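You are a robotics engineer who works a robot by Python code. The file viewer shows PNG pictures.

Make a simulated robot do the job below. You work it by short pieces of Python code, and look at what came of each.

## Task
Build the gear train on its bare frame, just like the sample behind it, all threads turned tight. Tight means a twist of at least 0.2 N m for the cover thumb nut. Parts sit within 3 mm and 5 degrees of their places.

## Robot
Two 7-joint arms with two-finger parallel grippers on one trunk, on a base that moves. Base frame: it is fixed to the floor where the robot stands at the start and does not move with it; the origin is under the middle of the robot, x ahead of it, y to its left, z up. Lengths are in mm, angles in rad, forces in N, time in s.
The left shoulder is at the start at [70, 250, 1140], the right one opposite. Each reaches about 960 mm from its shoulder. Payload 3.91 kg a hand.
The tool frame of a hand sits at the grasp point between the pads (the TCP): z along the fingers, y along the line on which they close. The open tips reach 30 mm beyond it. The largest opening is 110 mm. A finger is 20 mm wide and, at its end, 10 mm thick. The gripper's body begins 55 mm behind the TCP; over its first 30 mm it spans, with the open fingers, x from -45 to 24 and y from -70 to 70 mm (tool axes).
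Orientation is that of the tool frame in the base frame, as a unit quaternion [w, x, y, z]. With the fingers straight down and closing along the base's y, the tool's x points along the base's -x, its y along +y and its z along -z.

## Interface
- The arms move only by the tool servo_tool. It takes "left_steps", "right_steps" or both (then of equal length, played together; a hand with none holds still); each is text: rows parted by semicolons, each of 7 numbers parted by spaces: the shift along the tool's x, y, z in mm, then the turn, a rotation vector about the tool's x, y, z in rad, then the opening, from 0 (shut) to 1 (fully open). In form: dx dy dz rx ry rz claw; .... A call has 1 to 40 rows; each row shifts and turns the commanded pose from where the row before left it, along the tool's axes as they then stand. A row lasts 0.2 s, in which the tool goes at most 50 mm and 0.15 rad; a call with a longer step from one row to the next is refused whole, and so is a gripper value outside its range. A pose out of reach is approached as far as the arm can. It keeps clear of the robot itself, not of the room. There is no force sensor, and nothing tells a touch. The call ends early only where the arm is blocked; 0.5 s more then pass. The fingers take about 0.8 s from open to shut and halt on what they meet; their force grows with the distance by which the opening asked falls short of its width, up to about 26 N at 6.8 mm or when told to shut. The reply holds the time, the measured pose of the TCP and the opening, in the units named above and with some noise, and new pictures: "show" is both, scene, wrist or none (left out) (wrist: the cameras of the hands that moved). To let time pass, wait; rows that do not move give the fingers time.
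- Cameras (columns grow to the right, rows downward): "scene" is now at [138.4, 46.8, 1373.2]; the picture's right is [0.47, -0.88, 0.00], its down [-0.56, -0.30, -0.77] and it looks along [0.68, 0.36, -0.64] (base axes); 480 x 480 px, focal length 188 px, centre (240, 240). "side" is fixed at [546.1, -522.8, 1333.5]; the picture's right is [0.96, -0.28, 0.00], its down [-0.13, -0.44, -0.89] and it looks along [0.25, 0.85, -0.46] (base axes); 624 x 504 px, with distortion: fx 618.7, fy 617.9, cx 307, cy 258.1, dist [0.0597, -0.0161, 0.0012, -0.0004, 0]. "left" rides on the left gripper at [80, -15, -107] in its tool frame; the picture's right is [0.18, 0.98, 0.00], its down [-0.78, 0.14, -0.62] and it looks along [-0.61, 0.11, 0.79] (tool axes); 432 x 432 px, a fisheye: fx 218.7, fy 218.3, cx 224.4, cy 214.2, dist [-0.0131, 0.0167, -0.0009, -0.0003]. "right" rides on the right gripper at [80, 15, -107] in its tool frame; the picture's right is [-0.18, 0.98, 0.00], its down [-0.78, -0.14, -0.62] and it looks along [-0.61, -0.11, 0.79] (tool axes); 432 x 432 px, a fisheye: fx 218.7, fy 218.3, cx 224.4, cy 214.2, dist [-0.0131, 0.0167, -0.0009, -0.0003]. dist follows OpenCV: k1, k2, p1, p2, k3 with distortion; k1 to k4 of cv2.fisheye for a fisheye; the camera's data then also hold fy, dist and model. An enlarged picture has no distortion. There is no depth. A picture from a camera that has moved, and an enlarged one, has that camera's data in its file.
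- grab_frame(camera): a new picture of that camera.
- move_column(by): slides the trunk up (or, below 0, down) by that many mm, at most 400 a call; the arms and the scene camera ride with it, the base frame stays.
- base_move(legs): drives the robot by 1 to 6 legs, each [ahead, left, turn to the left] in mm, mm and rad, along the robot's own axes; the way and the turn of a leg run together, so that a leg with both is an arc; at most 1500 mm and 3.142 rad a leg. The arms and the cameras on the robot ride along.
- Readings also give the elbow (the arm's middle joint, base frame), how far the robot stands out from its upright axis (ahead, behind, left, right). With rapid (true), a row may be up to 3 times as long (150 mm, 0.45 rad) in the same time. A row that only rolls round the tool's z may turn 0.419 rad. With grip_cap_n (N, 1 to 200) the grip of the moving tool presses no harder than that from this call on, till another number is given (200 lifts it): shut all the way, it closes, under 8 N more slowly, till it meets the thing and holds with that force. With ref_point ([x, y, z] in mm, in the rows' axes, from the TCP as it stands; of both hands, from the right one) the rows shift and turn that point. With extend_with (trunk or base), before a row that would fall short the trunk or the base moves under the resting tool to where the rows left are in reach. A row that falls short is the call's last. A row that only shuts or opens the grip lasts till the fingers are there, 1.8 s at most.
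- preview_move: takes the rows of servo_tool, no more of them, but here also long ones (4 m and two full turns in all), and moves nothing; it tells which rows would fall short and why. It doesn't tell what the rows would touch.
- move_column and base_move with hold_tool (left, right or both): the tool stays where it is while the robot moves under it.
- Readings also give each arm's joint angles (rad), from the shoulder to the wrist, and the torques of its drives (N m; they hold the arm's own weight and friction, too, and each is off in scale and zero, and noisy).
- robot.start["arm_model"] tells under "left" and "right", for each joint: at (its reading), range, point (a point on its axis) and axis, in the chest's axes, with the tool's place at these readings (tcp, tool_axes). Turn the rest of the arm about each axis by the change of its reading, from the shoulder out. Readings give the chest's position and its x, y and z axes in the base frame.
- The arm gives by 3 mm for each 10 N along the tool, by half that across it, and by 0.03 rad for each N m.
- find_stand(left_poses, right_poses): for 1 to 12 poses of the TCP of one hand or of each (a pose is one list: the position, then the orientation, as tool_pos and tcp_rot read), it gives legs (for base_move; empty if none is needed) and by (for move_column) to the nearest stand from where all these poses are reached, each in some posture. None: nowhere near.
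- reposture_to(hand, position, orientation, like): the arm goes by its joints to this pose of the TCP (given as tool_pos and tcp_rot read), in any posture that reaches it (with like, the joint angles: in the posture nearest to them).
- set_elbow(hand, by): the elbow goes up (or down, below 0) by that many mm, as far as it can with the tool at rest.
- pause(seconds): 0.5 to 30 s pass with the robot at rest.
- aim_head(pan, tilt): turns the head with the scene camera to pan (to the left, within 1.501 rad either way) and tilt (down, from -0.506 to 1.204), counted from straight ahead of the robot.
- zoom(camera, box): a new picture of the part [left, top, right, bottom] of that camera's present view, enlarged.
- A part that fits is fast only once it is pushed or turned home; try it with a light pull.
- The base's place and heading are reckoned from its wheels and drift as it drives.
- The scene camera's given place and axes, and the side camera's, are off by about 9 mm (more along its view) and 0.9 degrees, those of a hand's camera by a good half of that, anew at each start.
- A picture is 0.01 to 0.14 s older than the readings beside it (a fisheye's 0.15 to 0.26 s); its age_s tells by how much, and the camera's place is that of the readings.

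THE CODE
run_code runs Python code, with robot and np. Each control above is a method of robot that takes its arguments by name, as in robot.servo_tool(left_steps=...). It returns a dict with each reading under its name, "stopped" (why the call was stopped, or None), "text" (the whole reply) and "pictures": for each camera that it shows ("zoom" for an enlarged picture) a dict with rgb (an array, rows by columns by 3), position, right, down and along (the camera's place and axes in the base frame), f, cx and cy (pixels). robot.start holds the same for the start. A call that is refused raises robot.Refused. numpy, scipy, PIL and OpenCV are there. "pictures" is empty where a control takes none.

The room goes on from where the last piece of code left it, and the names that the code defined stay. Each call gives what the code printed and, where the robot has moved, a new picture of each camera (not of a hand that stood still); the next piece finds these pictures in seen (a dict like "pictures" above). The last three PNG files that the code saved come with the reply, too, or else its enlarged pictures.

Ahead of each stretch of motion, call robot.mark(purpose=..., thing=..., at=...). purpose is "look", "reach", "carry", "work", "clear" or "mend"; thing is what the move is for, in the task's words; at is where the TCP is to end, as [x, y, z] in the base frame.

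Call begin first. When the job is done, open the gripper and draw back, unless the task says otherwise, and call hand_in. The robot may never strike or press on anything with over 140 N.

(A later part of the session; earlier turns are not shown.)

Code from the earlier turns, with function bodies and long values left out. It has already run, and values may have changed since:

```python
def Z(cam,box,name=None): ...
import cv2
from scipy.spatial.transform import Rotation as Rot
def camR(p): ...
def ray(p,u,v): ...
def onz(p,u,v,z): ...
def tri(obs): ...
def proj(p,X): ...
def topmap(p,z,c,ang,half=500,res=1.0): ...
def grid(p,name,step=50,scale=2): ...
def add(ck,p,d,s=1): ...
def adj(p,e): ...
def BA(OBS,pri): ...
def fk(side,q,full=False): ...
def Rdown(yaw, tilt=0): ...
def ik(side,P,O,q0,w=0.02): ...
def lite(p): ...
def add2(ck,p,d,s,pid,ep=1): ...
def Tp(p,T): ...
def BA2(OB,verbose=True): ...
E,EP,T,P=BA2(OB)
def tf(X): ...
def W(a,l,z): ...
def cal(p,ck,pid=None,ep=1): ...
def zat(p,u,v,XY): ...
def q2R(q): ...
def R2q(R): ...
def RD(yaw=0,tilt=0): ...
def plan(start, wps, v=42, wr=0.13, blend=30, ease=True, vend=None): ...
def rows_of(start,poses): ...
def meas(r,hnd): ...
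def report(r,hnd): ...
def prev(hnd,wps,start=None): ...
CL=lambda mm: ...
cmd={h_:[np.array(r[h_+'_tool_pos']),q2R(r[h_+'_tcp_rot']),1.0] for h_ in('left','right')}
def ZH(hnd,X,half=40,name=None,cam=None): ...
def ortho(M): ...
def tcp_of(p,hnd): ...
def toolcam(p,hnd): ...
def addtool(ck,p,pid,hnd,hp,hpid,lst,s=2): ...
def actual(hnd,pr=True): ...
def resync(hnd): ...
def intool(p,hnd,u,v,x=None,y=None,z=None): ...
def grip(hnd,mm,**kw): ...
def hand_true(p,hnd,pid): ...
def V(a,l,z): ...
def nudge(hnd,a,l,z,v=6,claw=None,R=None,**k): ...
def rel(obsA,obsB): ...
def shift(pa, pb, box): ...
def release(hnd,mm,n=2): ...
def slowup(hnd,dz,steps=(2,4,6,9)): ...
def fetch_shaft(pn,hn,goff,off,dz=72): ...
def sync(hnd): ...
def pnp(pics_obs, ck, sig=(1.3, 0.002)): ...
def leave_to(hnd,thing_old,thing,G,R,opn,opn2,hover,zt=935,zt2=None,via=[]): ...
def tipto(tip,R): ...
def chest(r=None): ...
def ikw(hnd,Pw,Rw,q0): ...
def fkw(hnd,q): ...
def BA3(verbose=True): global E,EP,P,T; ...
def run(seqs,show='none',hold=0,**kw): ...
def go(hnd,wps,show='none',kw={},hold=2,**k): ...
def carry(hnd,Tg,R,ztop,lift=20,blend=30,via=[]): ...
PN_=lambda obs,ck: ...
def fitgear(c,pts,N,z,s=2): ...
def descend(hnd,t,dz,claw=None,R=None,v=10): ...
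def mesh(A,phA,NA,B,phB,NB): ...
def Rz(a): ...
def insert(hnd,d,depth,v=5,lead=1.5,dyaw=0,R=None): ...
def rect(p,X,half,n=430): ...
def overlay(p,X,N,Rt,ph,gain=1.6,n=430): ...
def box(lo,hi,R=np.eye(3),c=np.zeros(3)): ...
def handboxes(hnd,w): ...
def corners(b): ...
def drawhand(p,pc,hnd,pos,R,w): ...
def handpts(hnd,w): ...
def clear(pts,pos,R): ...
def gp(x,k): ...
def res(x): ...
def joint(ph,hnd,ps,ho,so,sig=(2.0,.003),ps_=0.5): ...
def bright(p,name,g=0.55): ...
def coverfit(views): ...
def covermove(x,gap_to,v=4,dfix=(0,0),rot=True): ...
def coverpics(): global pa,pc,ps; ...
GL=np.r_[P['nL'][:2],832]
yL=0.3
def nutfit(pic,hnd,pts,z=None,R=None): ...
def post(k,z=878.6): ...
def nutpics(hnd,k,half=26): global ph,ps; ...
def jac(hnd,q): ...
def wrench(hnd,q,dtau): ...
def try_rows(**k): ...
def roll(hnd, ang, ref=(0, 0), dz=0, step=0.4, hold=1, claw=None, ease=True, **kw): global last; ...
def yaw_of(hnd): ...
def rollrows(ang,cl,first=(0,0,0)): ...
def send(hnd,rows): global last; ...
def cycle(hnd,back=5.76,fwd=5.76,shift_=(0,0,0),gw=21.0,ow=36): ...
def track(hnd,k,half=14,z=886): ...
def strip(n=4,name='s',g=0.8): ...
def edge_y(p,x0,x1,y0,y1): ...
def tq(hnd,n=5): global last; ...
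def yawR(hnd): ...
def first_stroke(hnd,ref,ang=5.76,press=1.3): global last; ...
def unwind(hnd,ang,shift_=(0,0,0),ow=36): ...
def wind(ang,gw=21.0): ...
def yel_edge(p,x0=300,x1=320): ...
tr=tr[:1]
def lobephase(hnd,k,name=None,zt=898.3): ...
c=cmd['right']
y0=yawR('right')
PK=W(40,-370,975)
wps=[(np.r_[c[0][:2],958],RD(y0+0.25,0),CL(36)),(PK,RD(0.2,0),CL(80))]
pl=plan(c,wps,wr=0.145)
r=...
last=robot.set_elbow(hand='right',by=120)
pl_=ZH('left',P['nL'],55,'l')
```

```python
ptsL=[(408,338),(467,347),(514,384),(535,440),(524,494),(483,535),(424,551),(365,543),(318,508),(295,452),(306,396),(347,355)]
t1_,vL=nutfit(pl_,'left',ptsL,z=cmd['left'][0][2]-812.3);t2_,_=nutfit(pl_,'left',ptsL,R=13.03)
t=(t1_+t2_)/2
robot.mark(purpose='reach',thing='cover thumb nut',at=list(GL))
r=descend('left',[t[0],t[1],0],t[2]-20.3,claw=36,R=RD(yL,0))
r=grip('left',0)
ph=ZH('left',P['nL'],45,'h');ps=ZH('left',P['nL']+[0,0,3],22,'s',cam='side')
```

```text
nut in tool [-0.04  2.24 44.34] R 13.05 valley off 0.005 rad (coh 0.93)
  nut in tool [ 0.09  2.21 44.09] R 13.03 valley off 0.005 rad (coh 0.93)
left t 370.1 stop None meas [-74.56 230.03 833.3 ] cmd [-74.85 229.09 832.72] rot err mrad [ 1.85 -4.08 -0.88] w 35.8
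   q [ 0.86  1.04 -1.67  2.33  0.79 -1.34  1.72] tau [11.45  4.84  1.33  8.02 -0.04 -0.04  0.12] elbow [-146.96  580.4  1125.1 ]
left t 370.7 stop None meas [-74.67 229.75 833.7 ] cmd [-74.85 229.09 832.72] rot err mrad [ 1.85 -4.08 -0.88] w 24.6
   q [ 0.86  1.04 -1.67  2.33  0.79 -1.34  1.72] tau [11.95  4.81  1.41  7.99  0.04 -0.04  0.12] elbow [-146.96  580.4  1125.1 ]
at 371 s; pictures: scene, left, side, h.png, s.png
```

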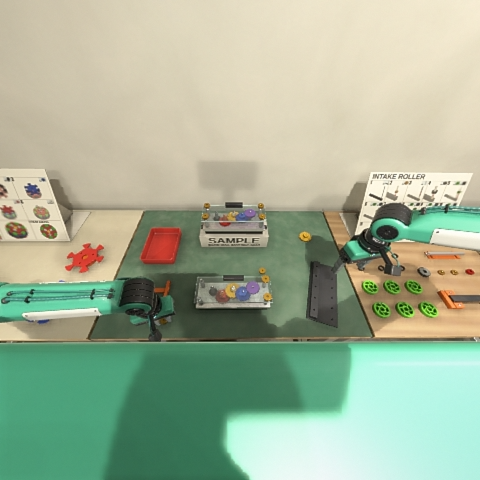

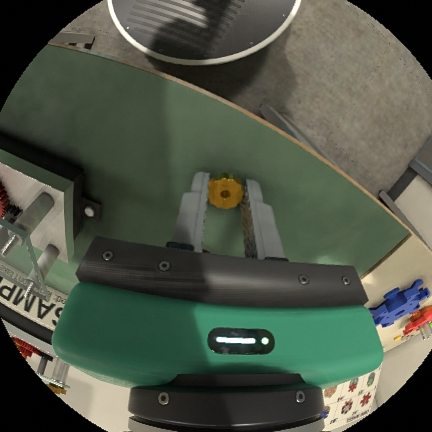

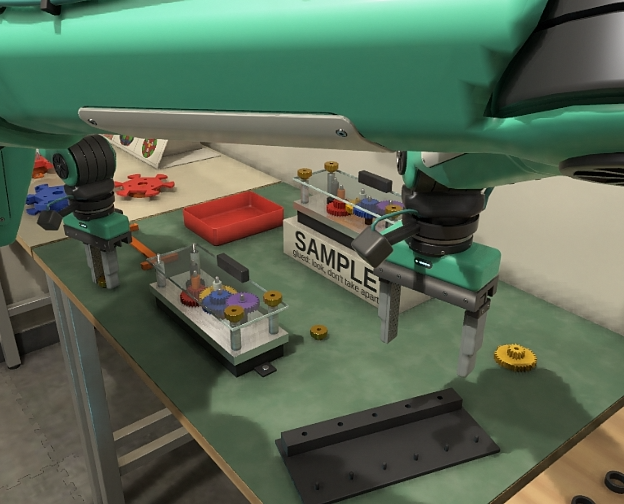

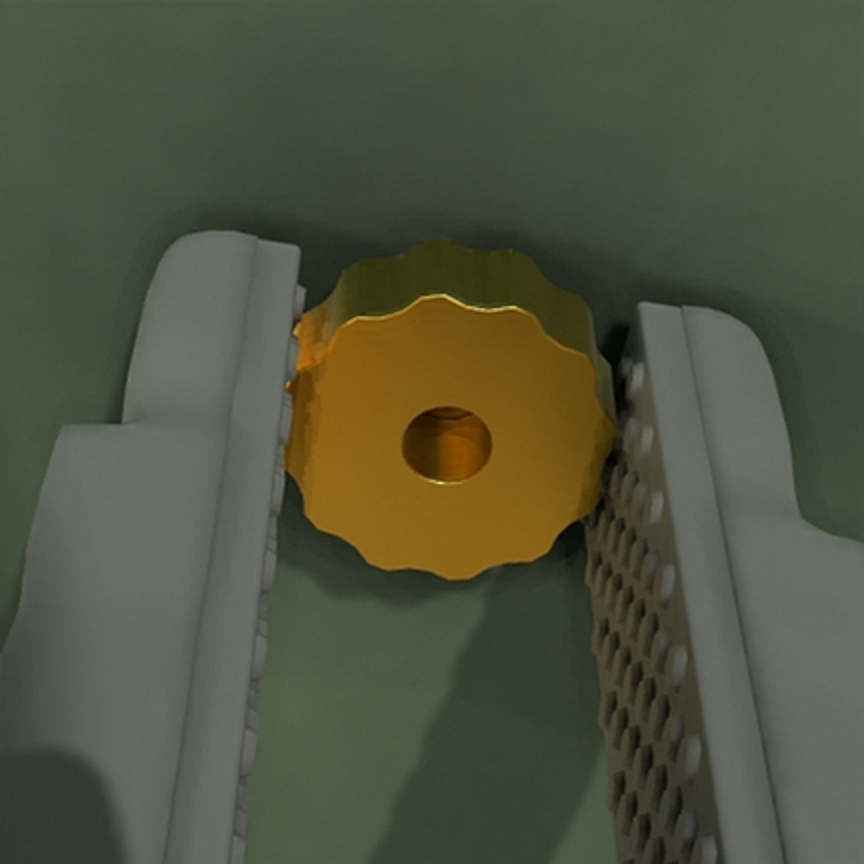

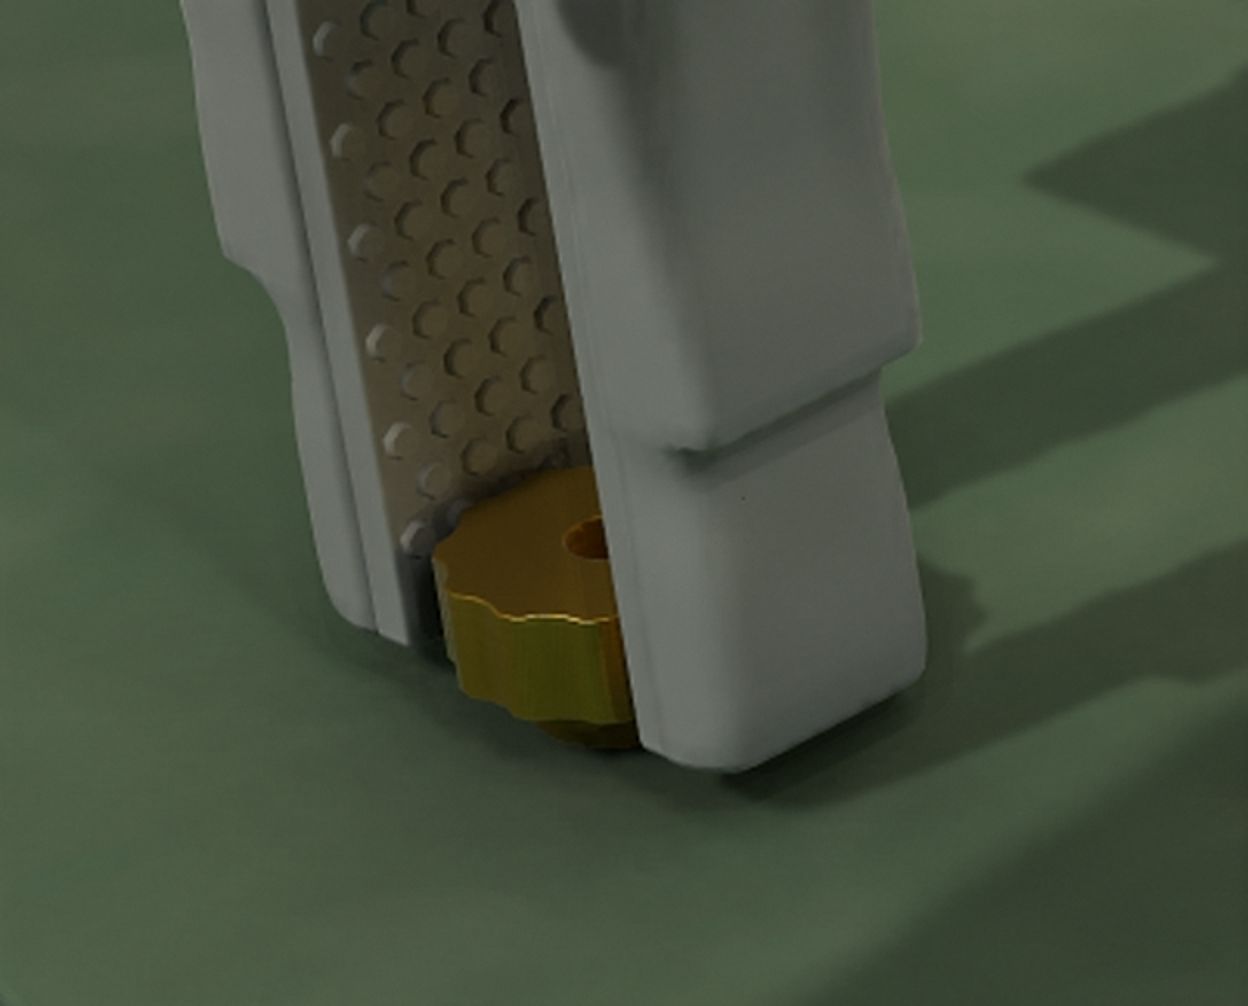

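```python
tN,_=nutfit(ph,'left',[(441,296),(523,308),(587,357),(615,433),(598,506),(540,559),(459,580),(377,567),(314,519),(357,318)],R=13.03)
print(intool(ph,'left',447/2,445/2,z=tN[2]))
yS=1.25;RS=RD(yS,0)
Tg=np.r_[P['sFL'][:2]-(RS@np.r_[tN[:2],0])[:2],937]
c=cmd['left']
s_=slowup('left',12,(4,8));p0=s_[-1][0]
s_+=plan(s_[-1],[(np.r_[p0[:2],905]+V(8,-10,0),RD(yL+0.25,0),0),(W(-45,165,952),RD(0.95,0),0),(np.r_[Tg[:2],955],RD(yS-0.05,0),0),(Tg,RS,0)],blend=25,wr=0.14)
r=robot.preview_move(left_steps=rows_of(cmd['left'],s_));print(len(s_),r['text'])
if r['text'].startswith('every'):
    robot.mark(purpose='carry',thing='cover thumb nut',at=list(np.r_[Tg[:2],921]))
    r=run({'left':s_},hold=2);sync('left')
    ph=ZH('left',P['sFL']+[0,0,5],95);bright(ph,'h',0.8);ps=ZH('left',P['sFL']+[0,0,8],22,cam='side');bright(ps,'s',0.8)
    for k in ['t1','t2','sFL','sBL']: print(k,np.round(2*proj(cal(ph,'left'),P[k])),np.round(2*proj(cal(ps,'side'),P[k])))
    print(np.round(2*proj(cal(ph,'left'),post('sFL'))),np.round(2*proj(cal(ph,'left'),post('sBL'))),np.round(2*proj(cal(ps,'side'),post('sFL'))))
    print([l for l in last['text'].split('\n') if 'allow' in l])
```

```text
nut in tool [-1.53  0.51 23.77] R 13.02 valley off 0.011 rad (coh 0.95)
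[-1.54  0.34 23.77]
12 every row is in reach
left t 374.3 stop None meas [-33.13 109.49 939.6 ] cmd [-30.42 105.48 937.  ] rot err mrad [ 7.13 -1.09  2.79] w 24.6
   q [ 0.94  0.66 -1.41  2.33  1.04 -1.73  2.84] tau [15.79  0.75  2.97  6.32  0.09 -0.13  0.11] elbow [ -44.46  477.57 1086.3 ]
  sync [-2.24  2.79  2.1 ] [ 7.06 -2.36  2.61] diff [-0.96  2.46  0.99]
t1 [204. 297.] [1429.  736.]
t2 [235.  74.] [1466.  994.]
sFL [434. 461.] [635. 608.]
sBL [151. 496.] [1441.  361.]
[434. 427.] [170. 461.] [659. 808.]
["left joints allow a turn about the tool's z of: [6.109, -0.349]"]
at 374 s; pictures: scene, left, side, h.png, s.png
```

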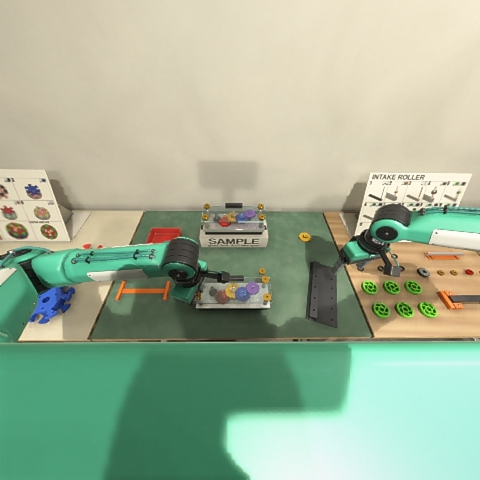

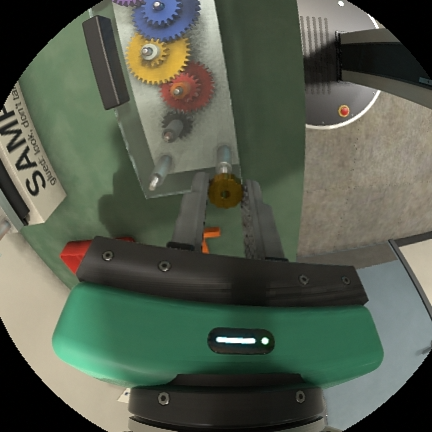

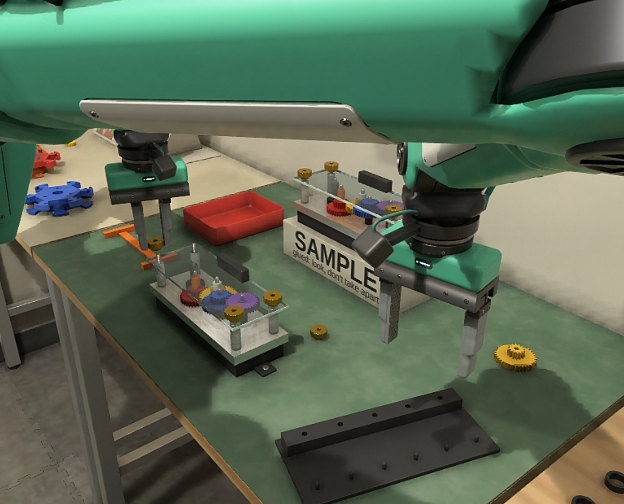

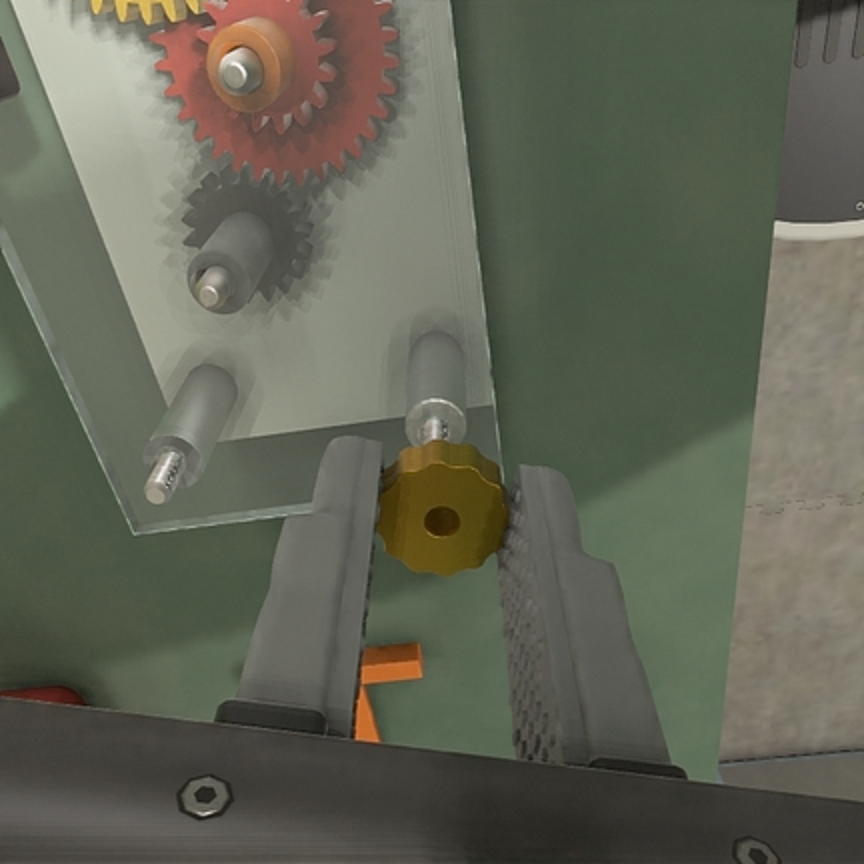

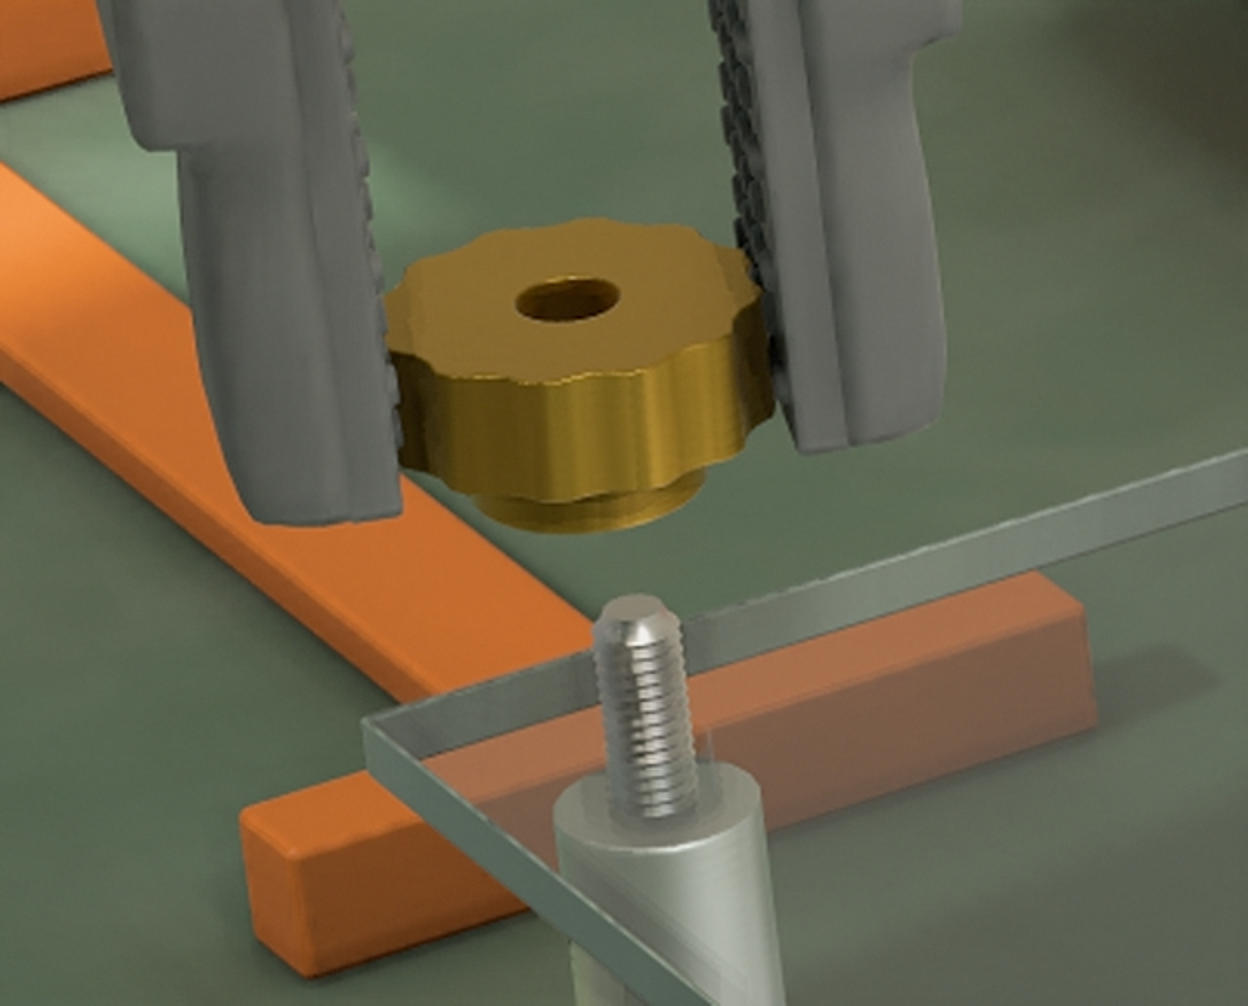

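```python
e=pnp([(ph,P['t2'],235/2,72/2),(ph,P['t1'],208/2,295/2),(ph,P['sBL'],154/2,495/2),(ph,post('sBL'),173/2,460/2),(ph,post('sFL'),436/2,424/2)],'left',(2.0,.003))
ch=adj(ph,e);cs=cal(ps,'side')
X,err=tri([(ch,441.5/2,521/2),(cs,568/2,299/2)]);print(tf(X),err,'d',tf(X)-tf(P['sFL']))
ct=adj(toolcam(ph,'left'),E['left'])
for zt in (21.2,23.8):
    Xh=np.array(ch['position'])+camR(ch).T@camR(ct)@(intool(ph,'left',441.5/2,521/2,z=zt)-ct['position']);print(intool(ph,'left',441.5/2,521/2,z=zt),tf(Xh)-tf(P['sFL']))
for z in (915,916,917,918): print(z,tf(onz(cs,568/2,299/2,z))-tf(P['sFL']),tf(onz(ch,441.5/2,521/2,z))-tf(P['sFL']))
print(tf(onz(cs,632/2,607/2,893.9))-tf(P['sFL']))
pc=ZH('left',P['sFL']+[0,0,8],14,cam='scene');bright(pc,'c',0.8)
```

```text
pnp [-0.19  0.51 -0.3 ] [ 0.42  1.85 -2.4 ] res [ 0.77 -0.02 -0.67  0.26 -0.03 -0.34 -0.4  -0.21  0.13  0.3 ]
[-31.93 107.66 917.42] [0.4 0.4] d [-1.51  0.57 23.5 ]
[ 0.35 -0.05 21.2 ] [-1.26 -0.05 24.07]
[-1.33  0.26 23.8 ] [-1.02  1.66 21.48]
915 [ 0.33  5.7  21.08] [-0.98  1.92 21.08]
916 [-0.53  3.72 22.08] [-1.07  1.26 22.08]
917 [-1.39  1.75 23.08] [-1.17  0.6  23.08]
918 [-2.25 -0.22 24.08] [-1.26 -0.06 24.08]
[-0.04  0.41 -0.02]
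at 374 s; pictures: c.png
```

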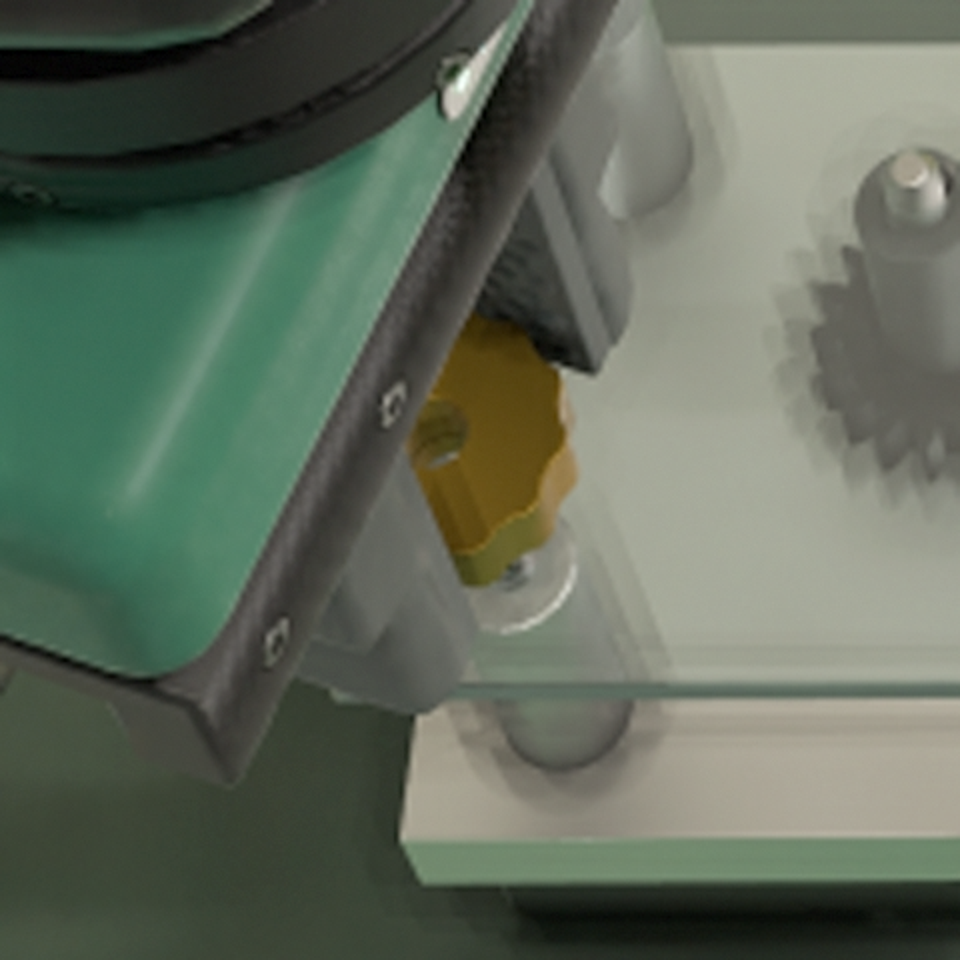

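```python
tN=np.array([0.3,0.0,21.2])
r=insert('left',(-1.45,0.3,10.0),5.6,v=2.5,lead=3)
nutpics('left','sFL',22)
```

```text
left t 376.1 stop None meas [-29.52 108.29 924.3 ] cmd [-31.2  107.96 923.5 ] rot err mrad [0.07 1.27 0.18] w 24.6
   q [ 0.92  0.66 -1.42  2.3   1.01 -1.71  2.82] tau [14.82  0.52  1.51  5.44 -0.2   0.49  0.13] elbow [ -50.88  477.1  1076.7 ]
side px of nut top at z=897,902,907: [[621.0, 488.0], [613.0, 422.0], [605.0, 355.0]]
at 376 s; pictures: scene, left, side, h.png, s.png
```

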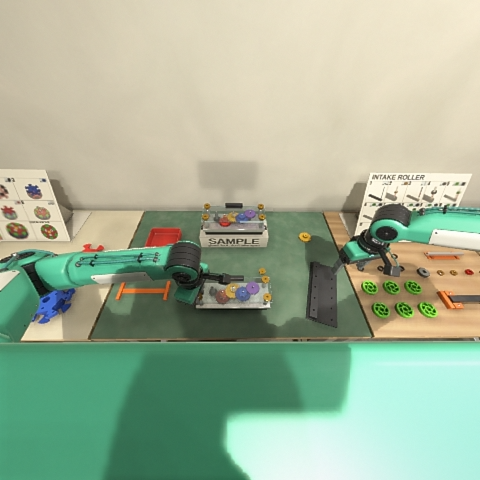

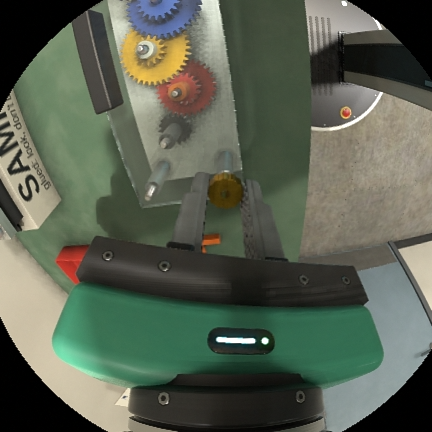

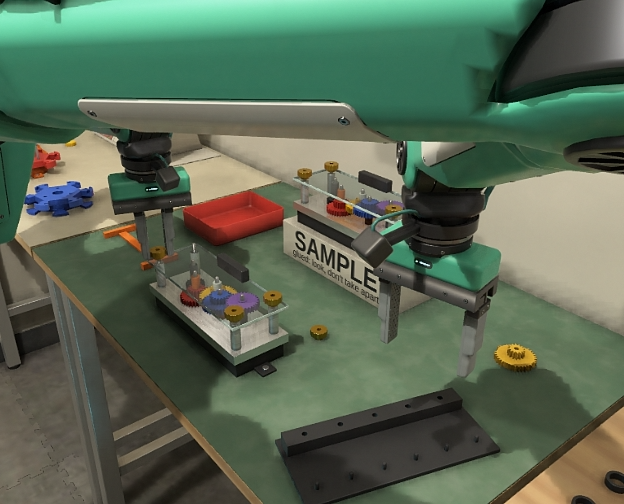

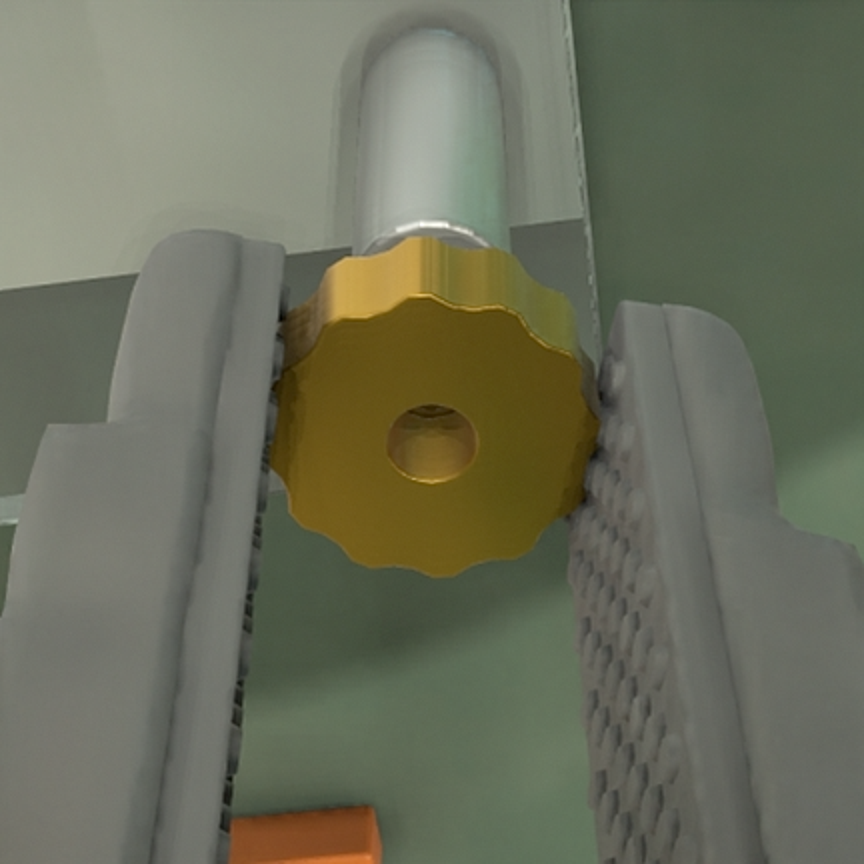

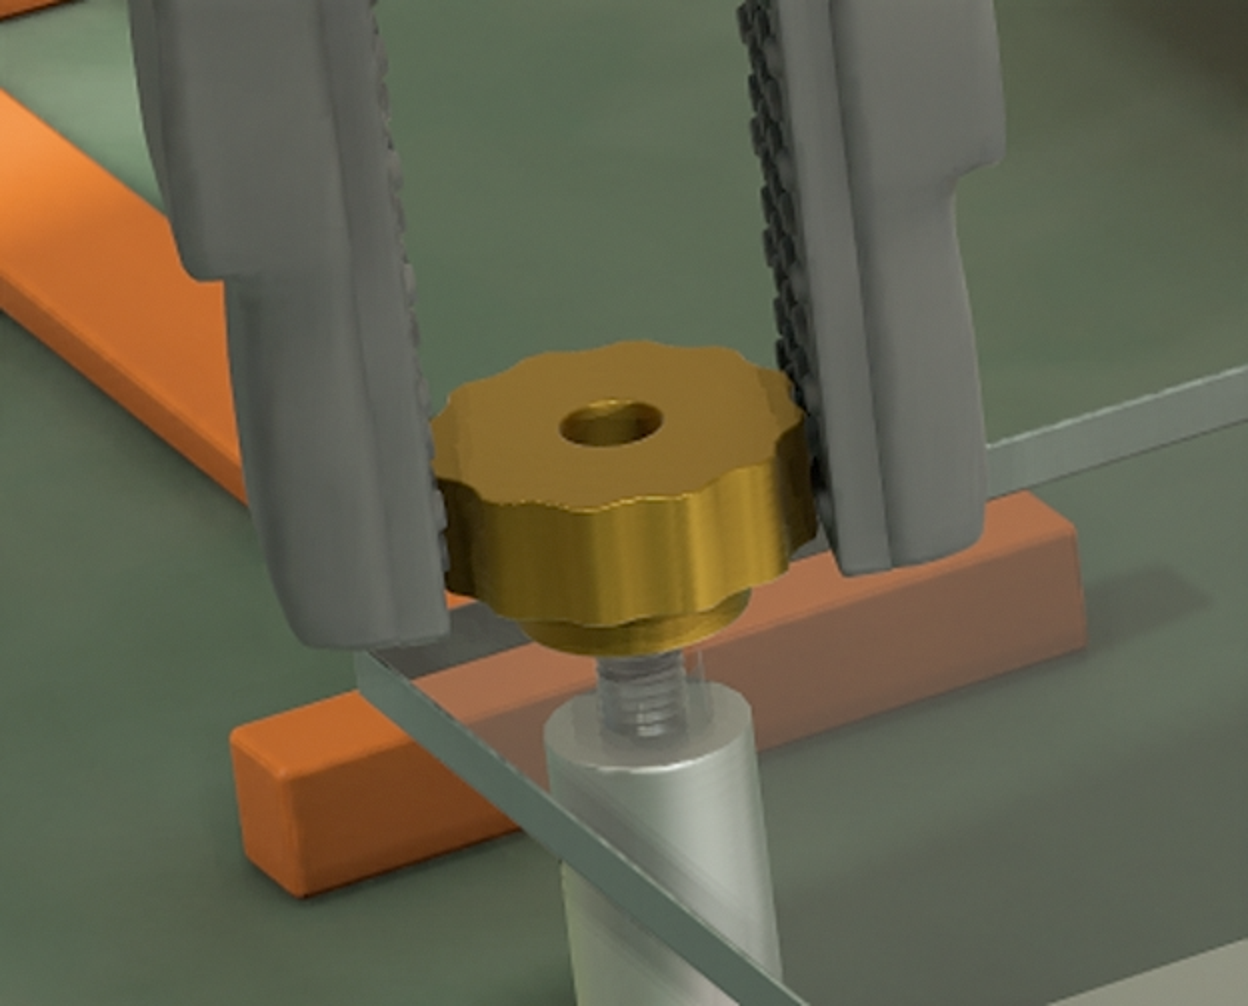

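```python
def bore_y(p):
    im=p['rgb'].astype(float);g=cv2.GaussianBlur(im[...,0],(0,0),1.0);t=BT
    m=cv2.matchTemplate(g.astype('f4'),t,cv2.TM_CCOEFF_NORMED);m=m[:200,BX-8:BX+9];y,x=np.unravel_index(m.argmax(),m.shape)
    return round(y+0.5*(m[y-1,x]-m[y+1,x])/(m[y-1,x]-2*m[y,x]+m[y+1,x]),1)
def settemplate(p,k,z=902):
    global BT,BX
    u,v=proj(cal(p,'side'),post(k,z));u,v=int(u),int(v);BX=u-48
    BT=cv2.GaussianBlur(p['rgb'][...,0].astype(float),(0,0),1.0)[v-26:v+26,u-48:u+48].astype('f4')
tr=[];settemplate(track('left','sFL',13),'sFL')
robot.mark(purpose='work',thing='cover thumb nut',at=list(cmd['left'][0]))
r=first_stroke('left',tN[:2],press=1.3);track('left','sFL',13);print([bore_y(p) for p in tr])
strip(2)
```

```text
left t 379.7 stop None meas [-31.28 107.37 922.4 ] cmd [-31.35 107.98 922.2 ] rot err mrad [-4.49 -0.72  2.56] w 24.6
   q [ 1.68  0.49 -2.22  2.31  1.21 -1.07 -2.62] tau [19.04 -2.56  2.45  2.69 -0.39  0.31  0.06] elbow [  46.79  421.12 1300.4 ]
[np.float64(82.0), np.float64(90.3)]
at 380 s; pictures: scene, left, side, s.png
```

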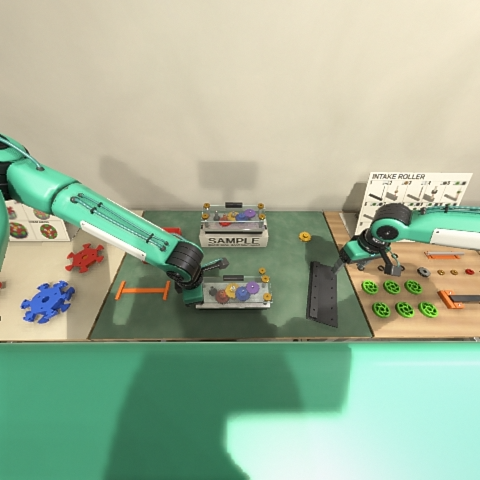

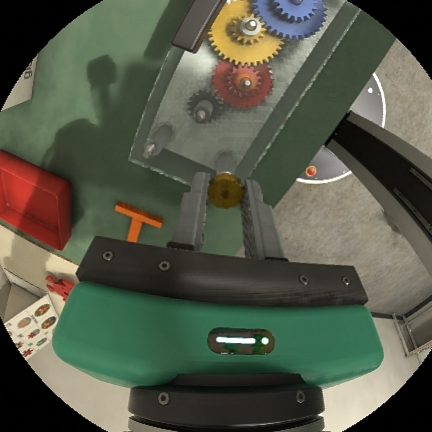

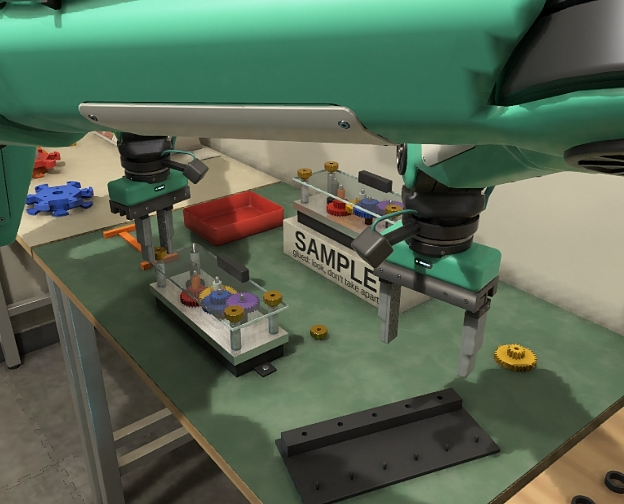

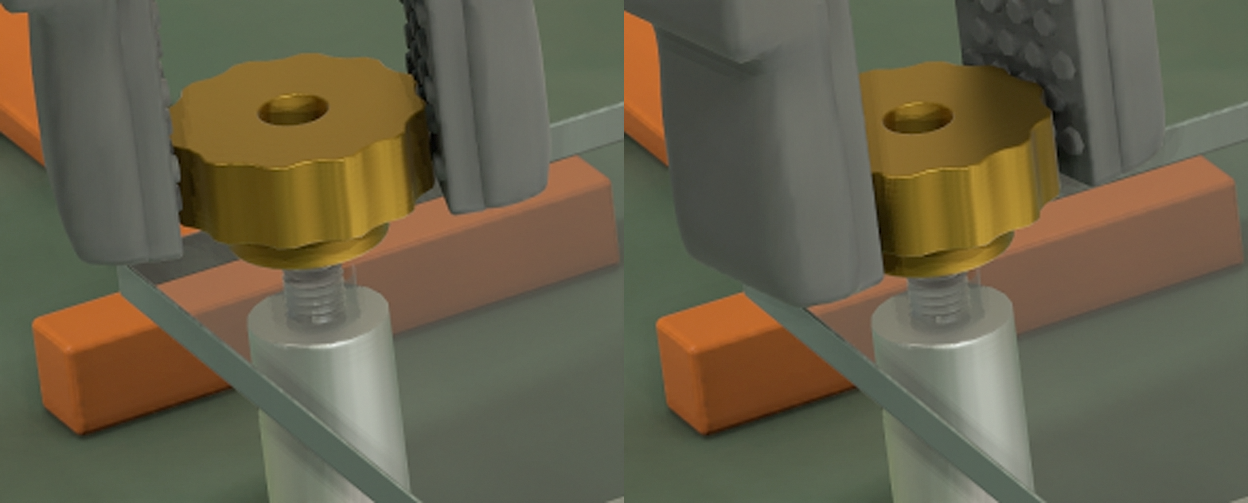

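```python
for i in range(3):
    r=send('left',unwind('left',5.76,(tN[0],tN[1],2.3) if i==0 else (0,0,0))+wind(5.76));track('left','sFL',13);ys=[bore_y(p) for p in tr];print(ys)
    if r['stopped'] or ys[-1]-ys[-2]<5: break
strip(4)
```

```text
left t 387.8 stop None meas [-30.33 106.78 917.4 ] cmd [-31.29 107.7  919.9 ] rot err mrad [-7.3  -0.46 -2.86] w 24.8
   q [ 1.68  0.48 -2.23  2.3   1.2  -1.06 -2.62] tau [21.48 -1.87  3.37  4.37  0.04 -0.13  0.11] elbow [  46.32  417.22 1294.2 ]
[np.float64(82.0), np.float64(90.3), np.float64(98.4)]
left t 396.0 stop None meas [-29.53 108.82 917.2 ] cmd [-31.29 107.7  919.9 ] rot err mrad [-4.24  2.12 -2.85] w 25.1
   q [ 1.67  0.48 -2.23  2.29  1.2  -1.07 -2.62] tau [21.1  -2.3   4.01  3.31 -0.53  0.22  0.07] elbow [  44.53  414.59 1292.9 ]
[np.float64(82.0), np.float64(90.3), np.float64(98.4), np.float64(106.8)]
left t 404.1 stop None meas [-30.69 107.24 915.1 ] cmd [-31.29 107.7  919.9 ] rot err mrad [-7.54 -3.27 -4.63] w 25.1
   q [ 1.67  0.48 -2.23  2.3   1.19 -1.06 -2.62] tau [22.23 -1.67  4.21  4.75  0.05 -0.25  0.1 ] elbow [  44.53  414.59 1292.9 ]
[np.float64(82.0), np.float64(90.3), np.float64(98.4), np.float64(106.8), np.float64(114.8)]
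at 404 s; pictures: scene, left, side, s.png
```

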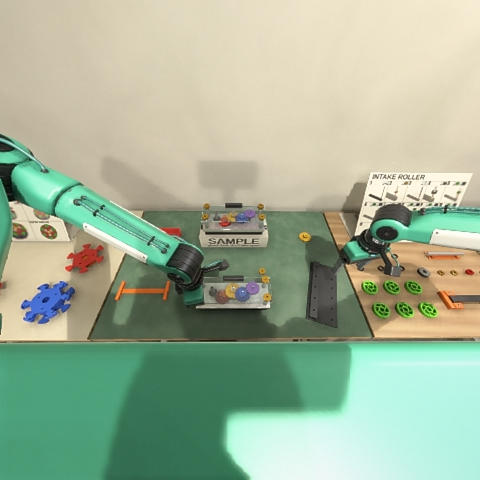

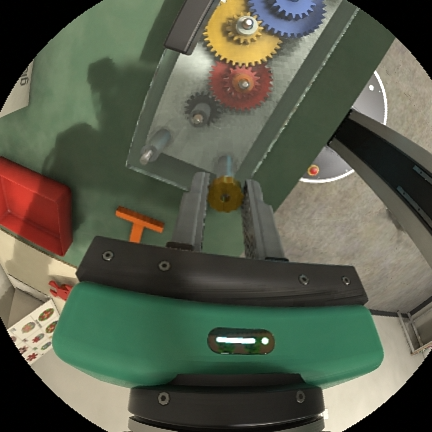

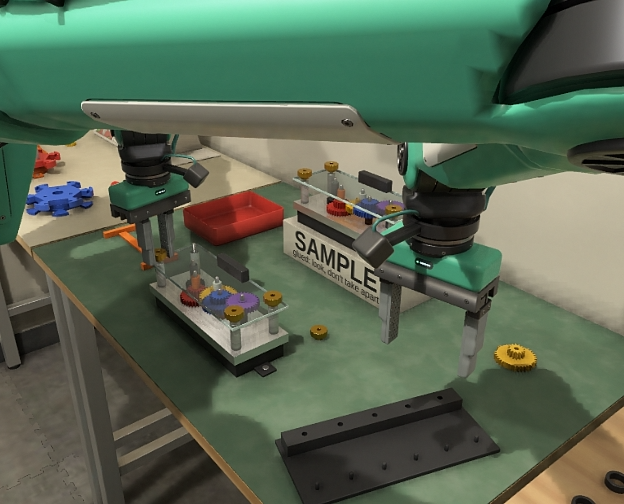

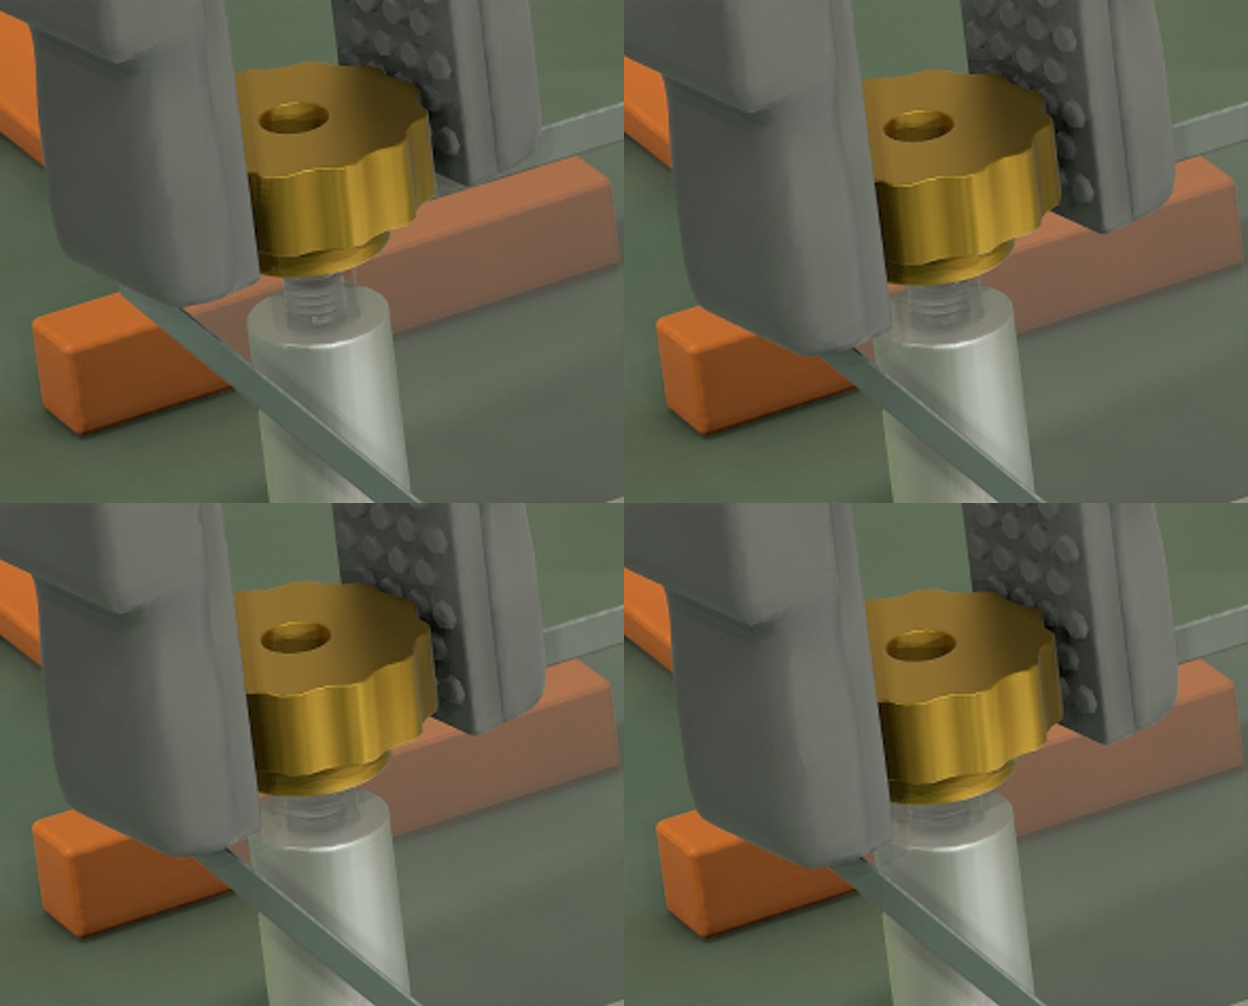

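```python
rows=unwind('left',3.6,(0,0,-1.0))+[(0,0,0,0,0)]+[(0,0,0,a,0) for a in [0.15]+[0.4]*7+[0.35,0.3]]
r=send('left',rows);track('left','sFL',13);print([bore_y(p) for p in tr]);strip(2)
```

```text
left t 409.8 stop None meas [-29.48 106.76 918.  ] cmd [-31.29 107.7  920.9 ] rot err mrad [-5.29  6.46 -0.12] w 24.5
   q [ 1.68  0.48 -2.23  2.29  1.21 -1.06 -2.62] tau [21.27 -1.54  2.39  3.35 -0.37 -0.45 -0.08] elbow [  47.27  416.09 1295.7 ]
[np.float64(82.0), np.float64(90.3), np.float64(98.4), np.float64(106.8), np.float64(114.8), np.float64(118.0)]
at 410 s; pictures: scene, side, s.png
```

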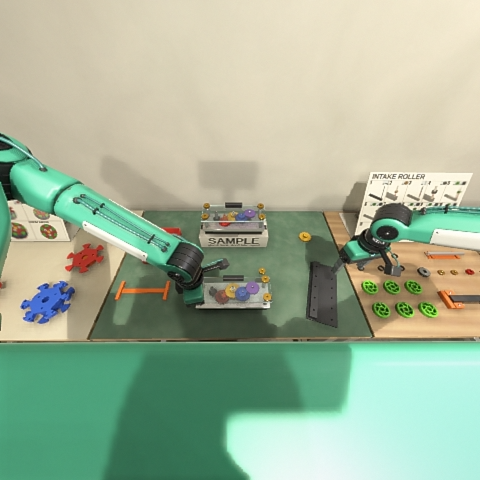

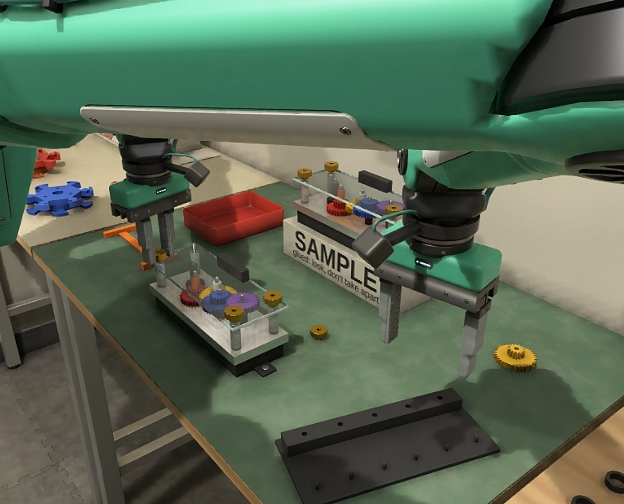

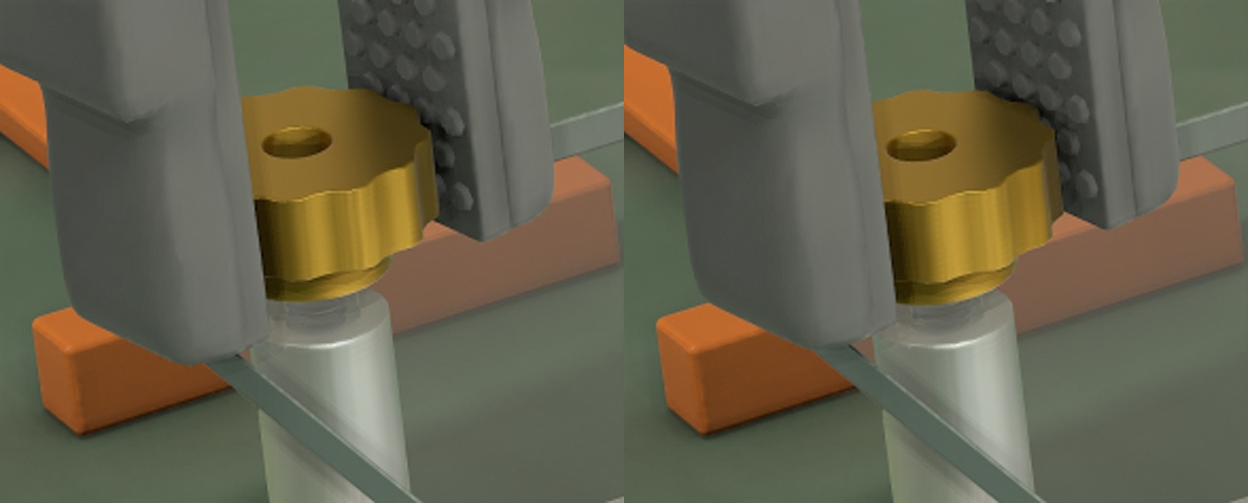

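```python
tq('left',4)
```

```text
j7 [-0.08  0.24  0.28  0.19] mean 0.158 all [20.95 -0.82  2.71  3.27 -0.46 -0.49  0.16] q7 -2.63 w 24.5
at 412 s; pictures: scene, side
```

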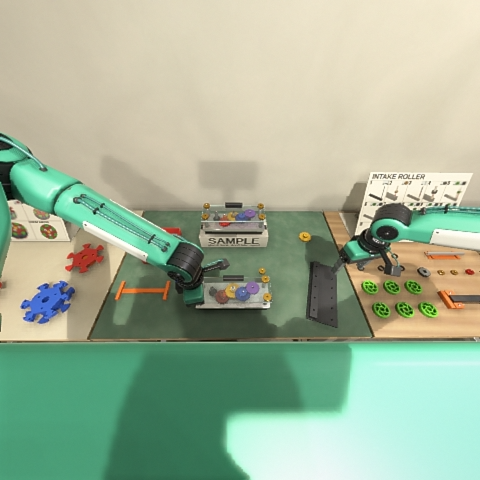

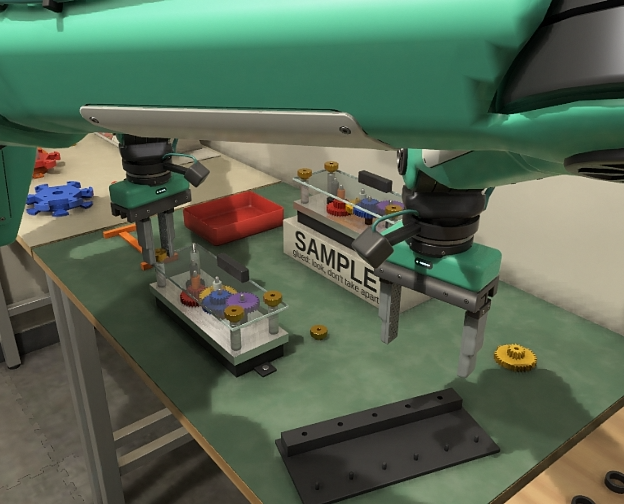

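```python
for i in range(5):
    r=robot.servo_tool(left_steps='0 0 0 0 0 0.02 0',show='none');last=r
    cmd['left'][1]=cmd['left'][1]@Rot.from_rotvec([0,0,0.02]).as_matrix()
    T7=0.124-r['left_joint torques'][6];print(round(r['t'],2),'twist %.2f'%T7,r['left_joint angles'][6],r['left_grip_width'])
    if T7>0.33: break
track('left','sFL',13);print([bore_y(p) for p in tr][-2:])
```

```text
413.0 twist 0.03 -2.641 24.5
413.5 twist 0.17 -2.655 24.5
413.9 twist 0.17 -2.667 24.5
414.4 twist 0.23 -2.69 24.5
414.8 twist 0.26 -2.712 24.5
[np.float64(118.0), np.float64(118.0)]
at 415 s; pictures: scene, left, side, 920_zoom.png
```

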